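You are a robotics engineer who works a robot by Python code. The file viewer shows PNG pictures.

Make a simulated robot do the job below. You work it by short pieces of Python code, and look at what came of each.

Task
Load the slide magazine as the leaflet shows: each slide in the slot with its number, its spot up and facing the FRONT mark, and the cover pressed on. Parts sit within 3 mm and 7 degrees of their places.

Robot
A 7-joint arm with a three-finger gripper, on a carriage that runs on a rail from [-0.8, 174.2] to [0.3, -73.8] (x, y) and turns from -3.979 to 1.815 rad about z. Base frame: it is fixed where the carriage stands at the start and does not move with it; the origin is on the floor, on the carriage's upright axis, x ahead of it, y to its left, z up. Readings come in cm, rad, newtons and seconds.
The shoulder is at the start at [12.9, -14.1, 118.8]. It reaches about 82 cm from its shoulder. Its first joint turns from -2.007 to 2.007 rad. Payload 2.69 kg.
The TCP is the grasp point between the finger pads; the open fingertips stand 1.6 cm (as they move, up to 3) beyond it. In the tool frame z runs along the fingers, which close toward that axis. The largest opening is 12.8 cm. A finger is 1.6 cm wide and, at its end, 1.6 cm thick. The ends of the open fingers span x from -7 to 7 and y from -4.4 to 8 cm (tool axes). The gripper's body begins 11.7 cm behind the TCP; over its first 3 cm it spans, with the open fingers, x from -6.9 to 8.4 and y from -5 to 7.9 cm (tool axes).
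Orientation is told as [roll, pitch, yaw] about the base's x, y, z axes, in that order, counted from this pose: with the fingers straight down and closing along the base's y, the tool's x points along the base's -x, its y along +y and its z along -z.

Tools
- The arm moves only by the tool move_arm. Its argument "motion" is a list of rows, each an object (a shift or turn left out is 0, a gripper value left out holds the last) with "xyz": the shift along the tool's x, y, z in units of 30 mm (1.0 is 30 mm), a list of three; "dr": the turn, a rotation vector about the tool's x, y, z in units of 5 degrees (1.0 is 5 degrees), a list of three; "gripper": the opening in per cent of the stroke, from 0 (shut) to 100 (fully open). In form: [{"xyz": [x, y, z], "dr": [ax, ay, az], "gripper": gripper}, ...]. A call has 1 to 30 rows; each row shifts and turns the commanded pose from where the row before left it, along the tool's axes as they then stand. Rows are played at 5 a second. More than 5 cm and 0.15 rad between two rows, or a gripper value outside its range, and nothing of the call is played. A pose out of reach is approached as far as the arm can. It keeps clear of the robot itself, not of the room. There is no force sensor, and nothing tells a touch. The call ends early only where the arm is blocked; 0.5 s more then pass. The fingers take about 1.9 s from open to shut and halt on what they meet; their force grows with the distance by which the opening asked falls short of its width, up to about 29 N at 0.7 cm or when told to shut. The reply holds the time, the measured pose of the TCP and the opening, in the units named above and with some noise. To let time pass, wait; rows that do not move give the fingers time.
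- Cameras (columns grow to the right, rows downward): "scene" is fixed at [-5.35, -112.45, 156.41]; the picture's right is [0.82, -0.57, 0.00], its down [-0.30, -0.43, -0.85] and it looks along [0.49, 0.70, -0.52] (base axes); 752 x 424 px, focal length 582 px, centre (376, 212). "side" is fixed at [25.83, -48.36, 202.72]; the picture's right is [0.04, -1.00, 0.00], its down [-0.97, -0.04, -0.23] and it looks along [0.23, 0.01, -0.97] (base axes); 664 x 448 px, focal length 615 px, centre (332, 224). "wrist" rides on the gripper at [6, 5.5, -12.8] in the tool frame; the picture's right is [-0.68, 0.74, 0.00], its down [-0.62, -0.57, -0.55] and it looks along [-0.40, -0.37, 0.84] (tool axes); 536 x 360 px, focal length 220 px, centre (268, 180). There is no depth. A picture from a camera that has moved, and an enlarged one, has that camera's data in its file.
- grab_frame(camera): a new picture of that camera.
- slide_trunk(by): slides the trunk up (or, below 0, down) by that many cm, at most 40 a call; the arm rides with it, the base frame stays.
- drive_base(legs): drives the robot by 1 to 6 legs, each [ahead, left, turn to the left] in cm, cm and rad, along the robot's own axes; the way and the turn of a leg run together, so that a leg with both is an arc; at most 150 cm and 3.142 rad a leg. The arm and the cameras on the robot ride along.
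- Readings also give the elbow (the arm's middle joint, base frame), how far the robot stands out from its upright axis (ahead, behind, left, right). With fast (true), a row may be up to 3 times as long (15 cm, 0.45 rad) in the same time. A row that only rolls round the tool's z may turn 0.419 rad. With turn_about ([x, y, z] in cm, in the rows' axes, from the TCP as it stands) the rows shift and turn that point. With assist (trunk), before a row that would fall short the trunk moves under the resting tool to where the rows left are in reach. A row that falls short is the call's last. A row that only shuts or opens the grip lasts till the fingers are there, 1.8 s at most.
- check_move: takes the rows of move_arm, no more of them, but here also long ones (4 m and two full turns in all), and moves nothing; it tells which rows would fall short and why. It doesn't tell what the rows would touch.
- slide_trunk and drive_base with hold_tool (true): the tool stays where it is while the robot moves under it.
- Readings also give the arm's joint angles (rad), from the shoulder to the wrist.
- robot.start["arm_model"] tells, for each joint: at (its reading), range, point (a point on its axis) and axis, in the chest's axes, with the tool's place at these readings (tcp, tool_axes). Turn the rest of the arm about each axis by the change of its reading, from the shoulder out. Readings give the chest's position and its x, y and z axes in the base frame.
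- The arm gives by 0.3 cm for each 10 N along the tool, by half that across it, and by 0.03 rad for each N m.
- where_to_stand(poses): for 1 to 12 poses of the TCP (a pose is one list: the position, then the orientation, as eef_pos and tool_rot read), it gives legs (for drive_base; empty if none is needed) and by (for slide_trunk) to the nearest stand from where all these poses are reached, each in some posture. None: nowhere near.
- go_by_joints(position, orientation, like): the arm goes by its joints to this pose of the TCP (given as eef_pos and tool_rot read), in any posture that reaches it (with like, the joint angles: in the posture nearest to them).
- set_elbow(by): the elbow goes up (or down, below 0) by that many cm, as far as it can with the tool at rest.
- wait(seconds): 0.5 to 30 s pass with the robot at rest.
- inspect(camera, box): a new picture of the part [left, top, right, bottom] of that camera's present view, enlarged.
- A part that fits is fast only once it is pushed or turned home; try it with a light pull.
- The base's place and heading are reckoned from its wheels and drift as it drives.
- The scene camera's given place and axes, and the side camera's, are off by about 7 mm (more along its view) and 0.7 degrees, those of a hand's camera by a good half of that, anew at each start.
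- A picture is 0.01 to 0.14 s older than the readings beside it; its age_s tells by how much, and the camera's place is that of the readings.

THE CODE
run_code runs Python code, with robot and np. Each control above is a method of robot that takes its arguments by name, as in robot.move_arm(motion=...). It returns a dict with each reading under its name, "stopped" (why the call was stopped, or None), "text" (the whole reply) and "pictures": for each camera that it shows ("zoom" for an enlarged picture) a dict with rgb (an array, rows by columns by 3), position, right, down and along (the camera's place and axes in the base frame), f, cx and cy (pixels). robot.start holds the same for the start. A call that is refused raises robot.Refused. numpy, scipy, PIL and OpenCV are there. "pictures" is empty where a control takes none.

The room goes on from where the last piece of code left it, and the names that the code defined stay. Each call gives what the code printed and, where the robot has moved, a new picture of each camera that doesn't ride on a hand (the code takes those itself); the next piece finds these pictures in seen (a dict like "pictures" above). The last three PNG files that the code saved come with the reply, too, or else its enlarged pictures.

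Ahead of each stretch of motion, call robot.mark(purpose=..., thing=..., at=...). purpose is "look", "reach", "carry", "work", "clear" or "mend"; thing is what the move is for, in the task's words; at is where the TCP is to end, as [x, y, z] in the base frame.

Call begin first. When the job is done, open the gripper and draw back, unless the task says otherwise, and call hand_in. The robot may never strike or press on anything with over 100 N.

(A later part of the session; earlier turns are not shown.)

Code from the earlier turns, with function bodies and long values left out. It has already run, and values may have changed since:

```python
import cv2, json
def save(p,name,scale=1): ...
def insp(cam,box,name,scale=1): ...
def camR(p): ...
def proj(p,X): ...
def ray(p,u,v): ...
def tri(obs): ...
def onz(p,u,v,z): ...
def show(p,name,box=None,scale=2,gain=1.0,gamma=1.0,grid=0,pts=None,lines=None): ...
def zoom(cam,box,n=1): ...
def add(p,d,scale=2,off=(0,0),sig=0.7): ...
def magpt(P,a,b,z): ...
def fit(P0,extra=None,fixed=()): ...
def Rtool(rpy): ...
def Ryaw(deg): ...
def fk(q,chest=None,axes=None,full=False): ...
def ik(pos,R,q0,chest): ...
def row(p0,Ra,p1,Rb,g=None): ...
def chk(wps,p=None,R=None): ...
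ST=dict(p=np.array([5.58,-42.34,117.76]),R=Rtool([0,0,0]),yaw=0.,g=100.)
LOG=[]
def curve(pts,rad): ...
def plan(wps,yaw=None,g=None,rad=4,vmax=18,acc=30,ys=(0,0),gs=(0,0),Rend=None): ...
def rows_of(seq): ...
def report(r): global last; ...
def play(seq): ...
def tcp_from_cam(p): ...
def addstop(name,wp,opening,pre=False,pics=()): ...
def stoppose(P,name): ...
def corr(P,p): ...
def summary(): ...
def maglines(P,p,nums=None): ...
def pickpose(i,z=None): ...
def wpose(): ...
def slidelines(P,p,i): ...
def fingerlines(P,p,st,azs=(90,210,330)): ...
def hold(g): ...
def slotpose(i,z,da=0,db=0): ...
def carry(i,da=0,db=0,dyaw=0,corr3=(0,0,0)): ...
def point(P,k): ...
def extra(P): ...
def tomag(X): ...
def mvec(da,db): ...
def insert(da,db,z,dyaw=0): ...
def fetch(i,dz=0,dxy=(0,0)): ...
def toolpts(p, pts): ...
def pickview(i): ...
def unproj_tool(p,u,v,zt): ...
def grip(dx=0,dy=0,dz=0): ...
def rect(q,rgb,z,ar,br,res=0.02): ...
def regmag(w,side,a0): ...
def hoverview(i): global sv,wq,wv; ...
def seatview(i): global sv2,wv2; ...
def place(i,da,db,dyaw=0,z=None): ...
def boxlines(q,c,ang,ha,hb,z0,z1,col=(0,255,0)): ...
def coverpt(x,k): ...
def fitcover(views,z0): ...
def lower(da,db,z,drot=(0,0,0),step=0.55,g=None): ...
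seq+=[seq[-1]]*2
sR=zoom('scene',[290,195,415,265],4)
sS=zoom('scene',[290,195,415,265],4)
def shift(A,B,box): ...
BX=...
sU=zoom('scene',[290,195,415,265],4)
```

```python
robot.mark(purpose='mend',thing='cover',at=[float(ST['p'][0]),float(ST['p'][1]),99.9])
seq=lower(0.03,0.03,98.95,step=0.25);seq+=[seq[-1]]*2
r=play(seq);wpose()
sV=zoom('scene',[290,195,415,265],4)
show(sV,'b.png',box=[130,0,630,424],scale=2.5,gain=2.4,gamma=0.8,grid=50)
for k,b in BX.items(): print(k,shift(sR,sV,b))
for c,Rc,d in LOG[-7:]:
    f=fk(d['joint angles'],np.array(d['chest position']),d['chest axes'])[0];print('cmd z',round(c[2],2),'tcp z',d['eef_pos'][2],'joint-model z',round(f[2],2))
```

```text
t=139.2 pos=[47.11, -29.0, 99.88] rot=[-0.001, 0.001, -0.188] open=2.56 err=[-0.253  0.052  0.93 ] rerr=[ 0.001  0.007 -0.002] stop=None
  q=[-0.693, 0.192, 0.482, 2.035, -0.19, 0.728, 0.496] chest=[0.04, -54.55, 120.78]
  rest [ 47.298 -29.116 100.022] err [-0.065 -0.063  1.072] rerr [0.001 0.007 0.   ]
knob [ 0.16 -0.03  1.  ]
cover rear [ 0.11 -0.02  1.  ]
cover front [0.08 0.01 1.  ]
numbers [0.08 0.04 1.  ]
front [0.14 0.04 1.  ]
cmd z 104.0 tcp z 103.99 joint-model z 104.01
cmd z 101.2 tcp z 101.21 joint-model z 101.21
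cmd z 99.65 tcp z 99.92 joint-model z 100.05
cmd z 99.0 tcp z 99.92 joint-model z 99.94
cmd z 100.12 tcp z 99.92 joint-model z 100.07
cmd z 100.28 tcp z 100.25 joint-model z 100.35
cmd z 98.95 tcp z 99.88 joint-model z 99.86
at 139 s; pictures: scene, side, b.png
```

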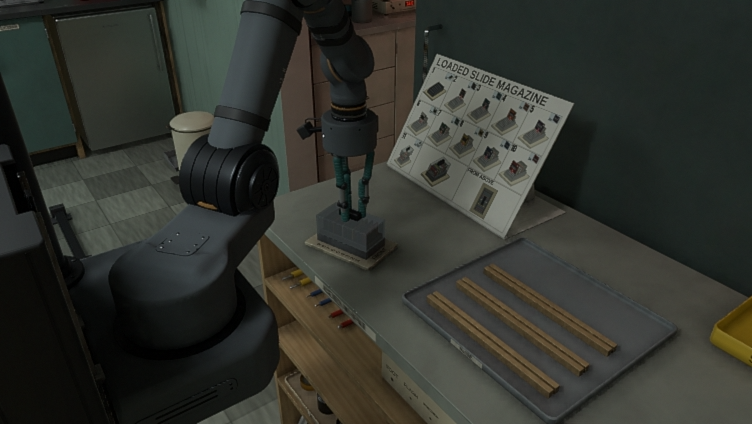

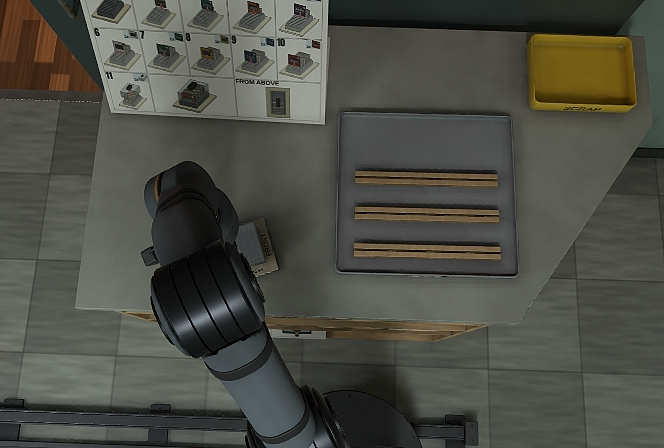

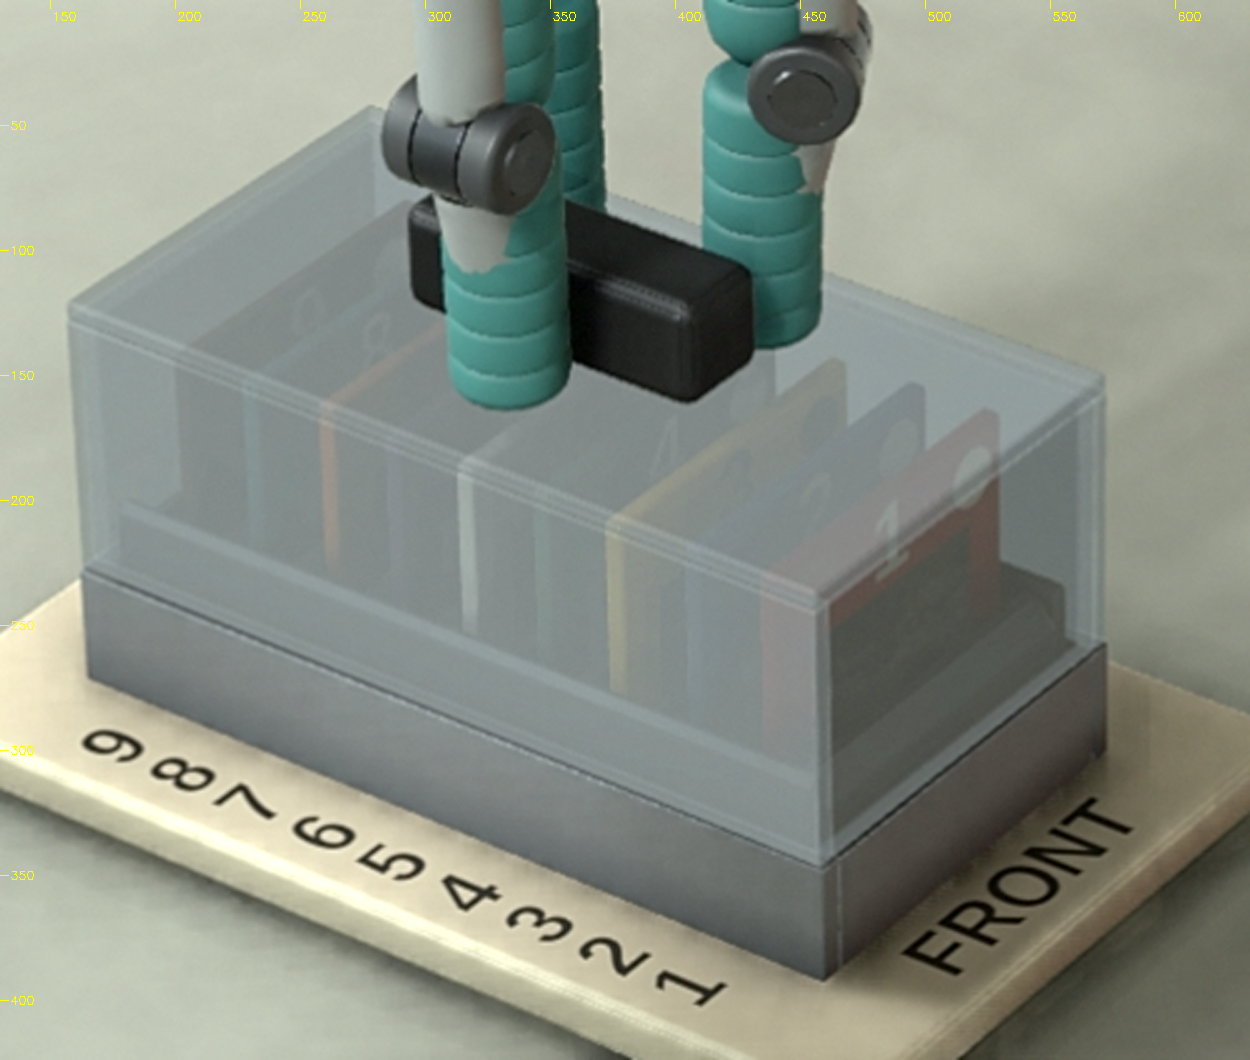

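```python
robot.mark(purpose='work',thing='cover',at=[float(ST['p'][0]),float(ST['p'][1]),100.06])
r=play(lower(0,0,100.07,step=0.22));wpose()
sW=zoom('scene',[290,195,415,265],4)
show(sW,'b.png',box=[130,0,630,424],scale=2,gain=2.4,gamma=0.8,grid=50)
for k,b in BX.items(): print(k,shift(sV,sW,b))
```

```text
t=140.8 pos=[47.11, -29.0, 99.88] rot=[-0.002, 0.001, -0.188] open=2.56 err=[-0.253  0.052 -0.19 ] rerr=[ 0.     0.007 -0.002] stop=None
  q=[-0.693, 0.192, 0.471, 2.047, -0.188, 0.724, 0.497] chest=[0.31, -54.52, 120.89]
  rest [ 47.288 -29.117 100.022] err [-0.075 -0.064 -0.048] rerr [0.001 0.008 0.   ]
knob [-0.08 -0.05  1.  ]
cover rear [-0.03  0.    1.  ]
cover front [-0.06  0.01  1.  ]
numbers [-0.   -0.01  1.  ]
front [-0.06 -0.04  1.  ]
at 141 s; pictures: scene, side, b.png
```

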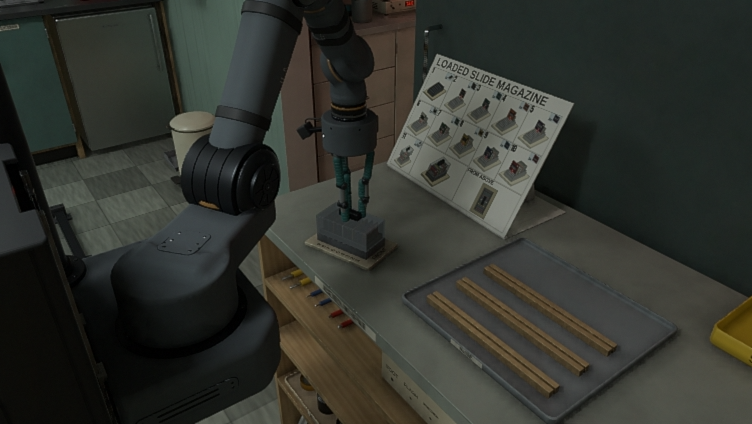

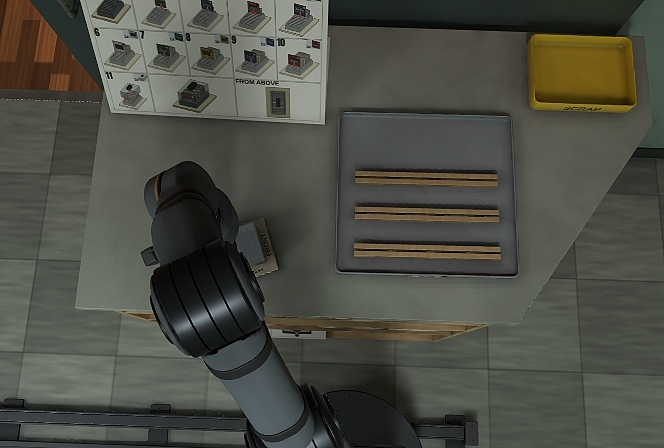

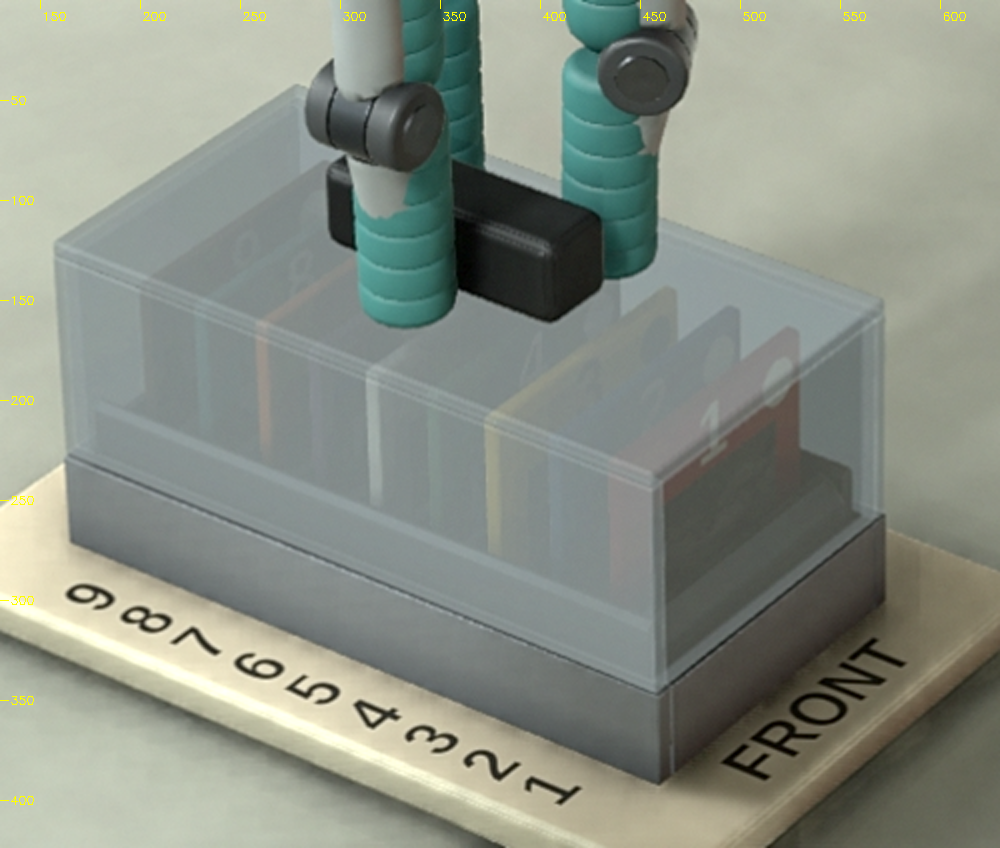

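```python
wb=zoom('wrist',[210,10,360,130],3)
robot.mark(purpose='clear',thing='cover',at=[46.0,-41.0,113.0])
r=play([hold(33)]);wpose()
wa=zoom('wrist',[210,10,360,130],3);sX=zoom('scene',[290,195,415,265],3)
for k,b in BX.items():
    if k!='knob': print(k,shift(sV,sX,b))
s1=shift(wb,wa,[70,15,130,75]);s2=shift(wb,wa,[385,130,445,190]);print('plate corners in wrist view',s1,s2)
d=np.array([330.,124.]);print('hand rose by about',-(s2[:2]-s1[:2])@d/(d@d)*21.7,'cm')
if r['opening']>3.6:
    p=ST['p'];seq=plan([[p[0],p[1],108],[46,-46,113]],g=60,rad=[(4,6)],vmax=18,acc=26,gs=(3,2))
    c=robot.check_move(motion=rows_of(seq));print(c['text'])
    if 'every row' in c['text']: r=play(seq)
sY=zoom('scene',[290,195,415,265],4);tY=zoom('side',[172,205,288,300],4)
show(sY,'a.png',box=[60,0,700,424],scale=2,gain=2.4,gamma=0.9);show(tY,'b.png',scale=2,gain=1.9,gamma=1.0)
```

```text
t=141.6 pos=[47.14, -29.08, 100.15] rot=[-0.002, 0.001, -0.188] open=4.17 err=[-0.223 -0.028  0.08 ] rerr=[ 0.     0.007 -0.002] stop=None
  q=[-0.693, 0.192, 0.469, 2.042, -0.192, 0.733, 0.494] chest=[0.29, -54.53, 120.91]
  rest [ 47.308 -29.111 100.23 ] err [-0.055 -0.058  0.16 ] rerr [0.001 0.005 0.   ]
cover rear [ 0.   -0.02  1.  ]
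cover front [-0.12  0.03  0.96]
numbers [ 0.04 -0.04  1.  ]
front [ 0.02 -0.01  1.  ]
plate corners in wrist view [-1.83 -0.28  1.  ] [-4.23 -1.1   1.  ]
hand rose by about 0.1560466703144614 cm
every row is in reach
t=144.5 pos=[45.87, -45.97, 113.13] rot=[0.0, 0.001, -0.185] open=7.65 err=[-0.13  0.03  0.13] rerr=[0.    0.001 0.001] stop=None
  q=[-0.349, 0.215, -0.019, 2.112, -0.34, 1.234, -0.026] chest=[0.26, -54.54, 120.91]
at 145 s; pictures: scene, side, a.png, b.png
```

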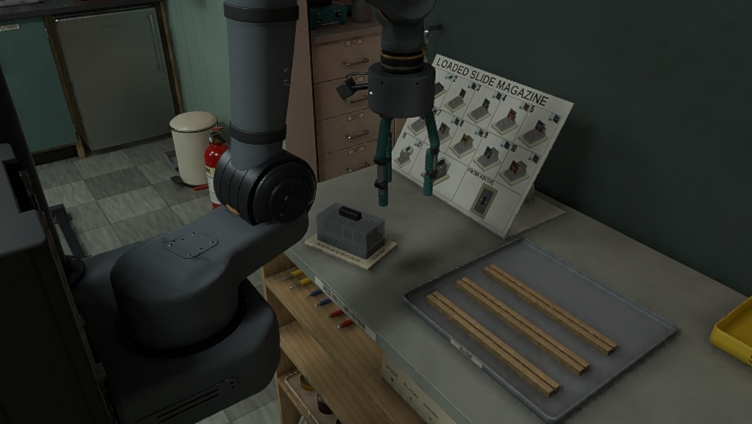

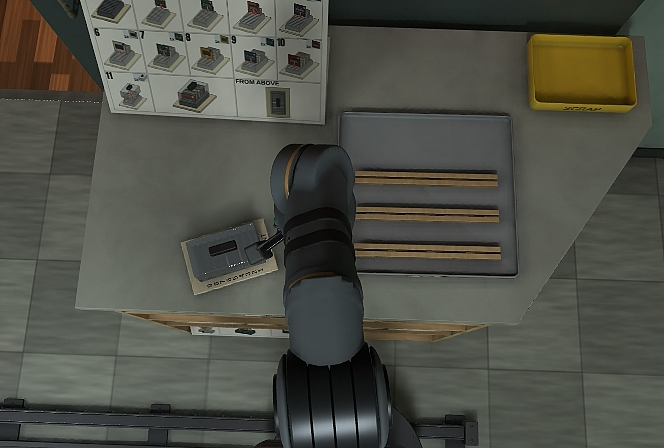

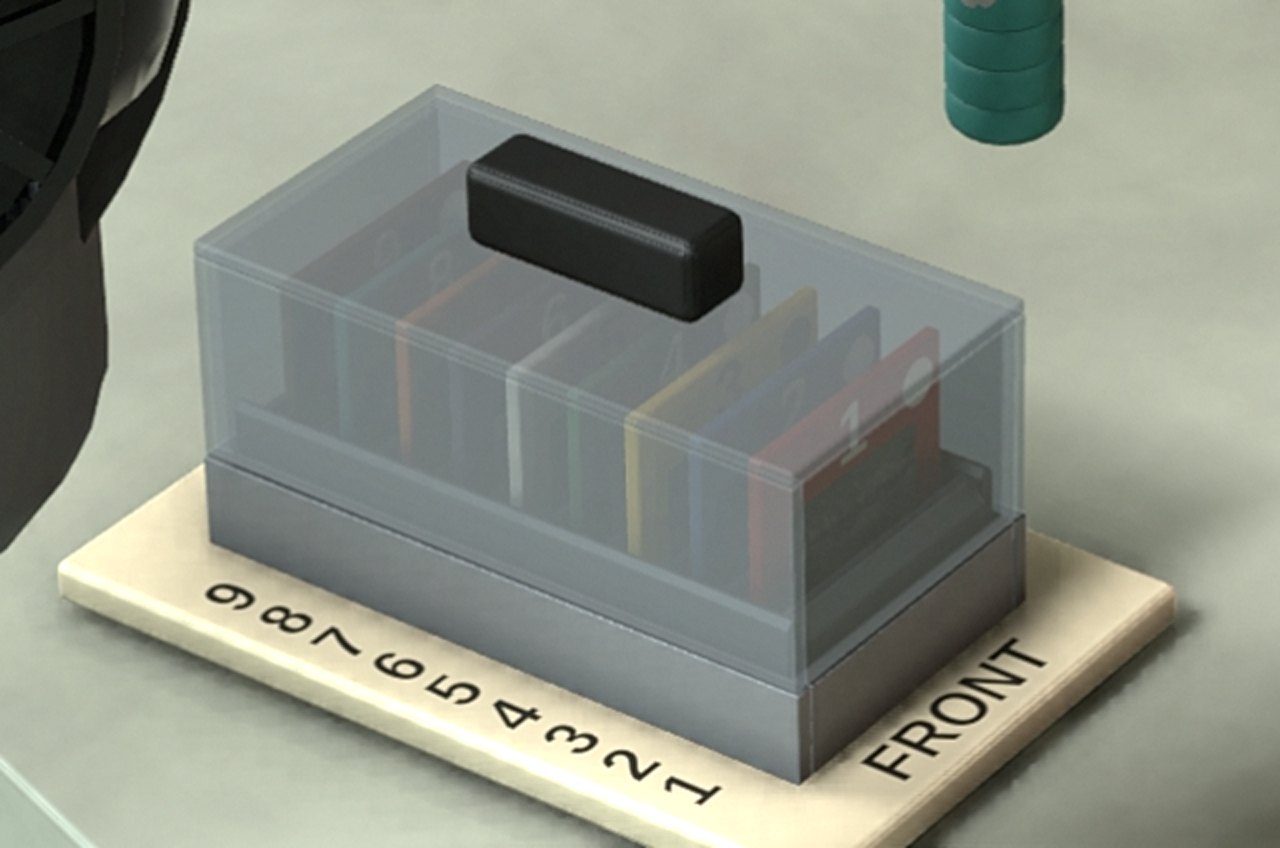

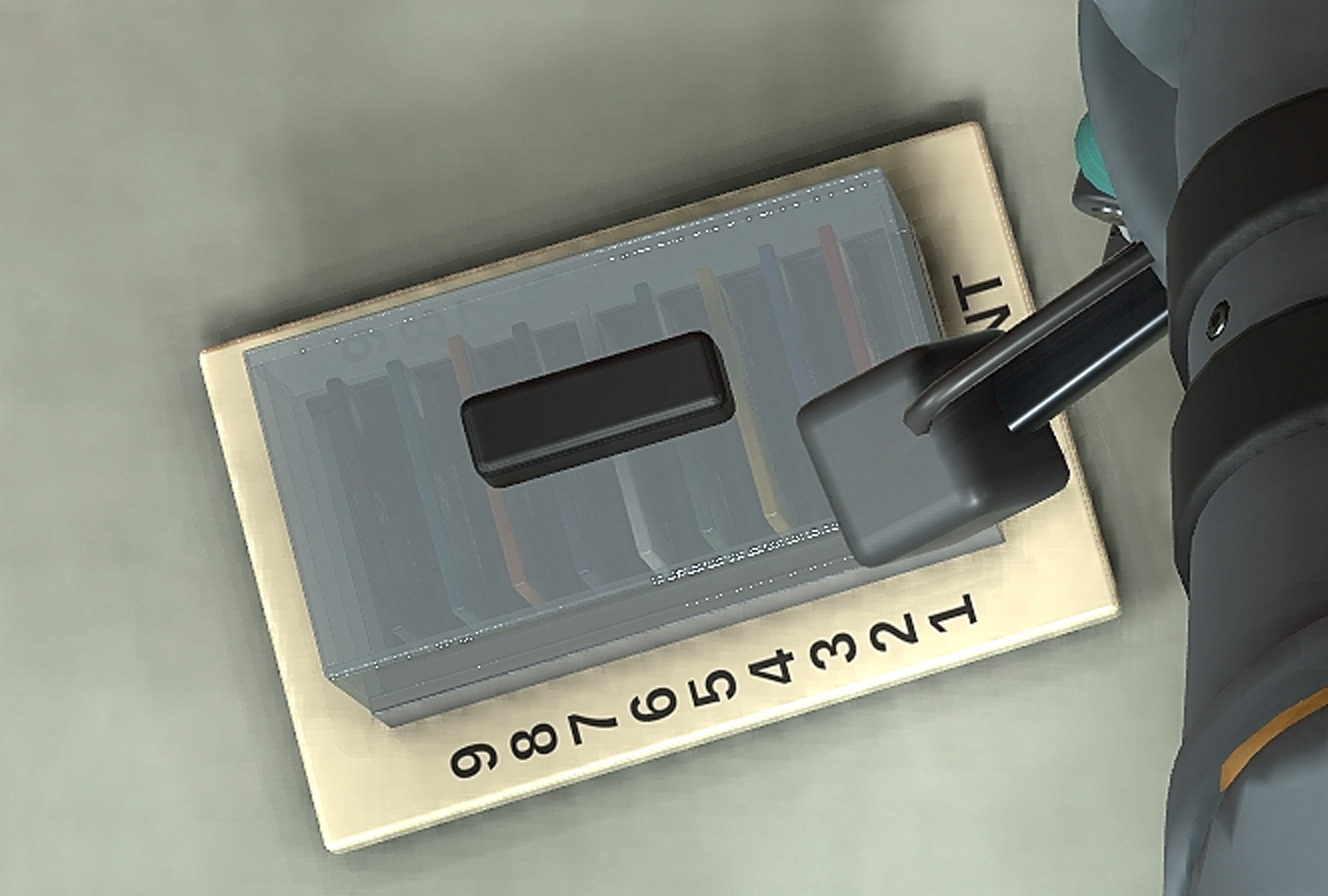

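Request:
hand_in()

```text
Handed in.
```

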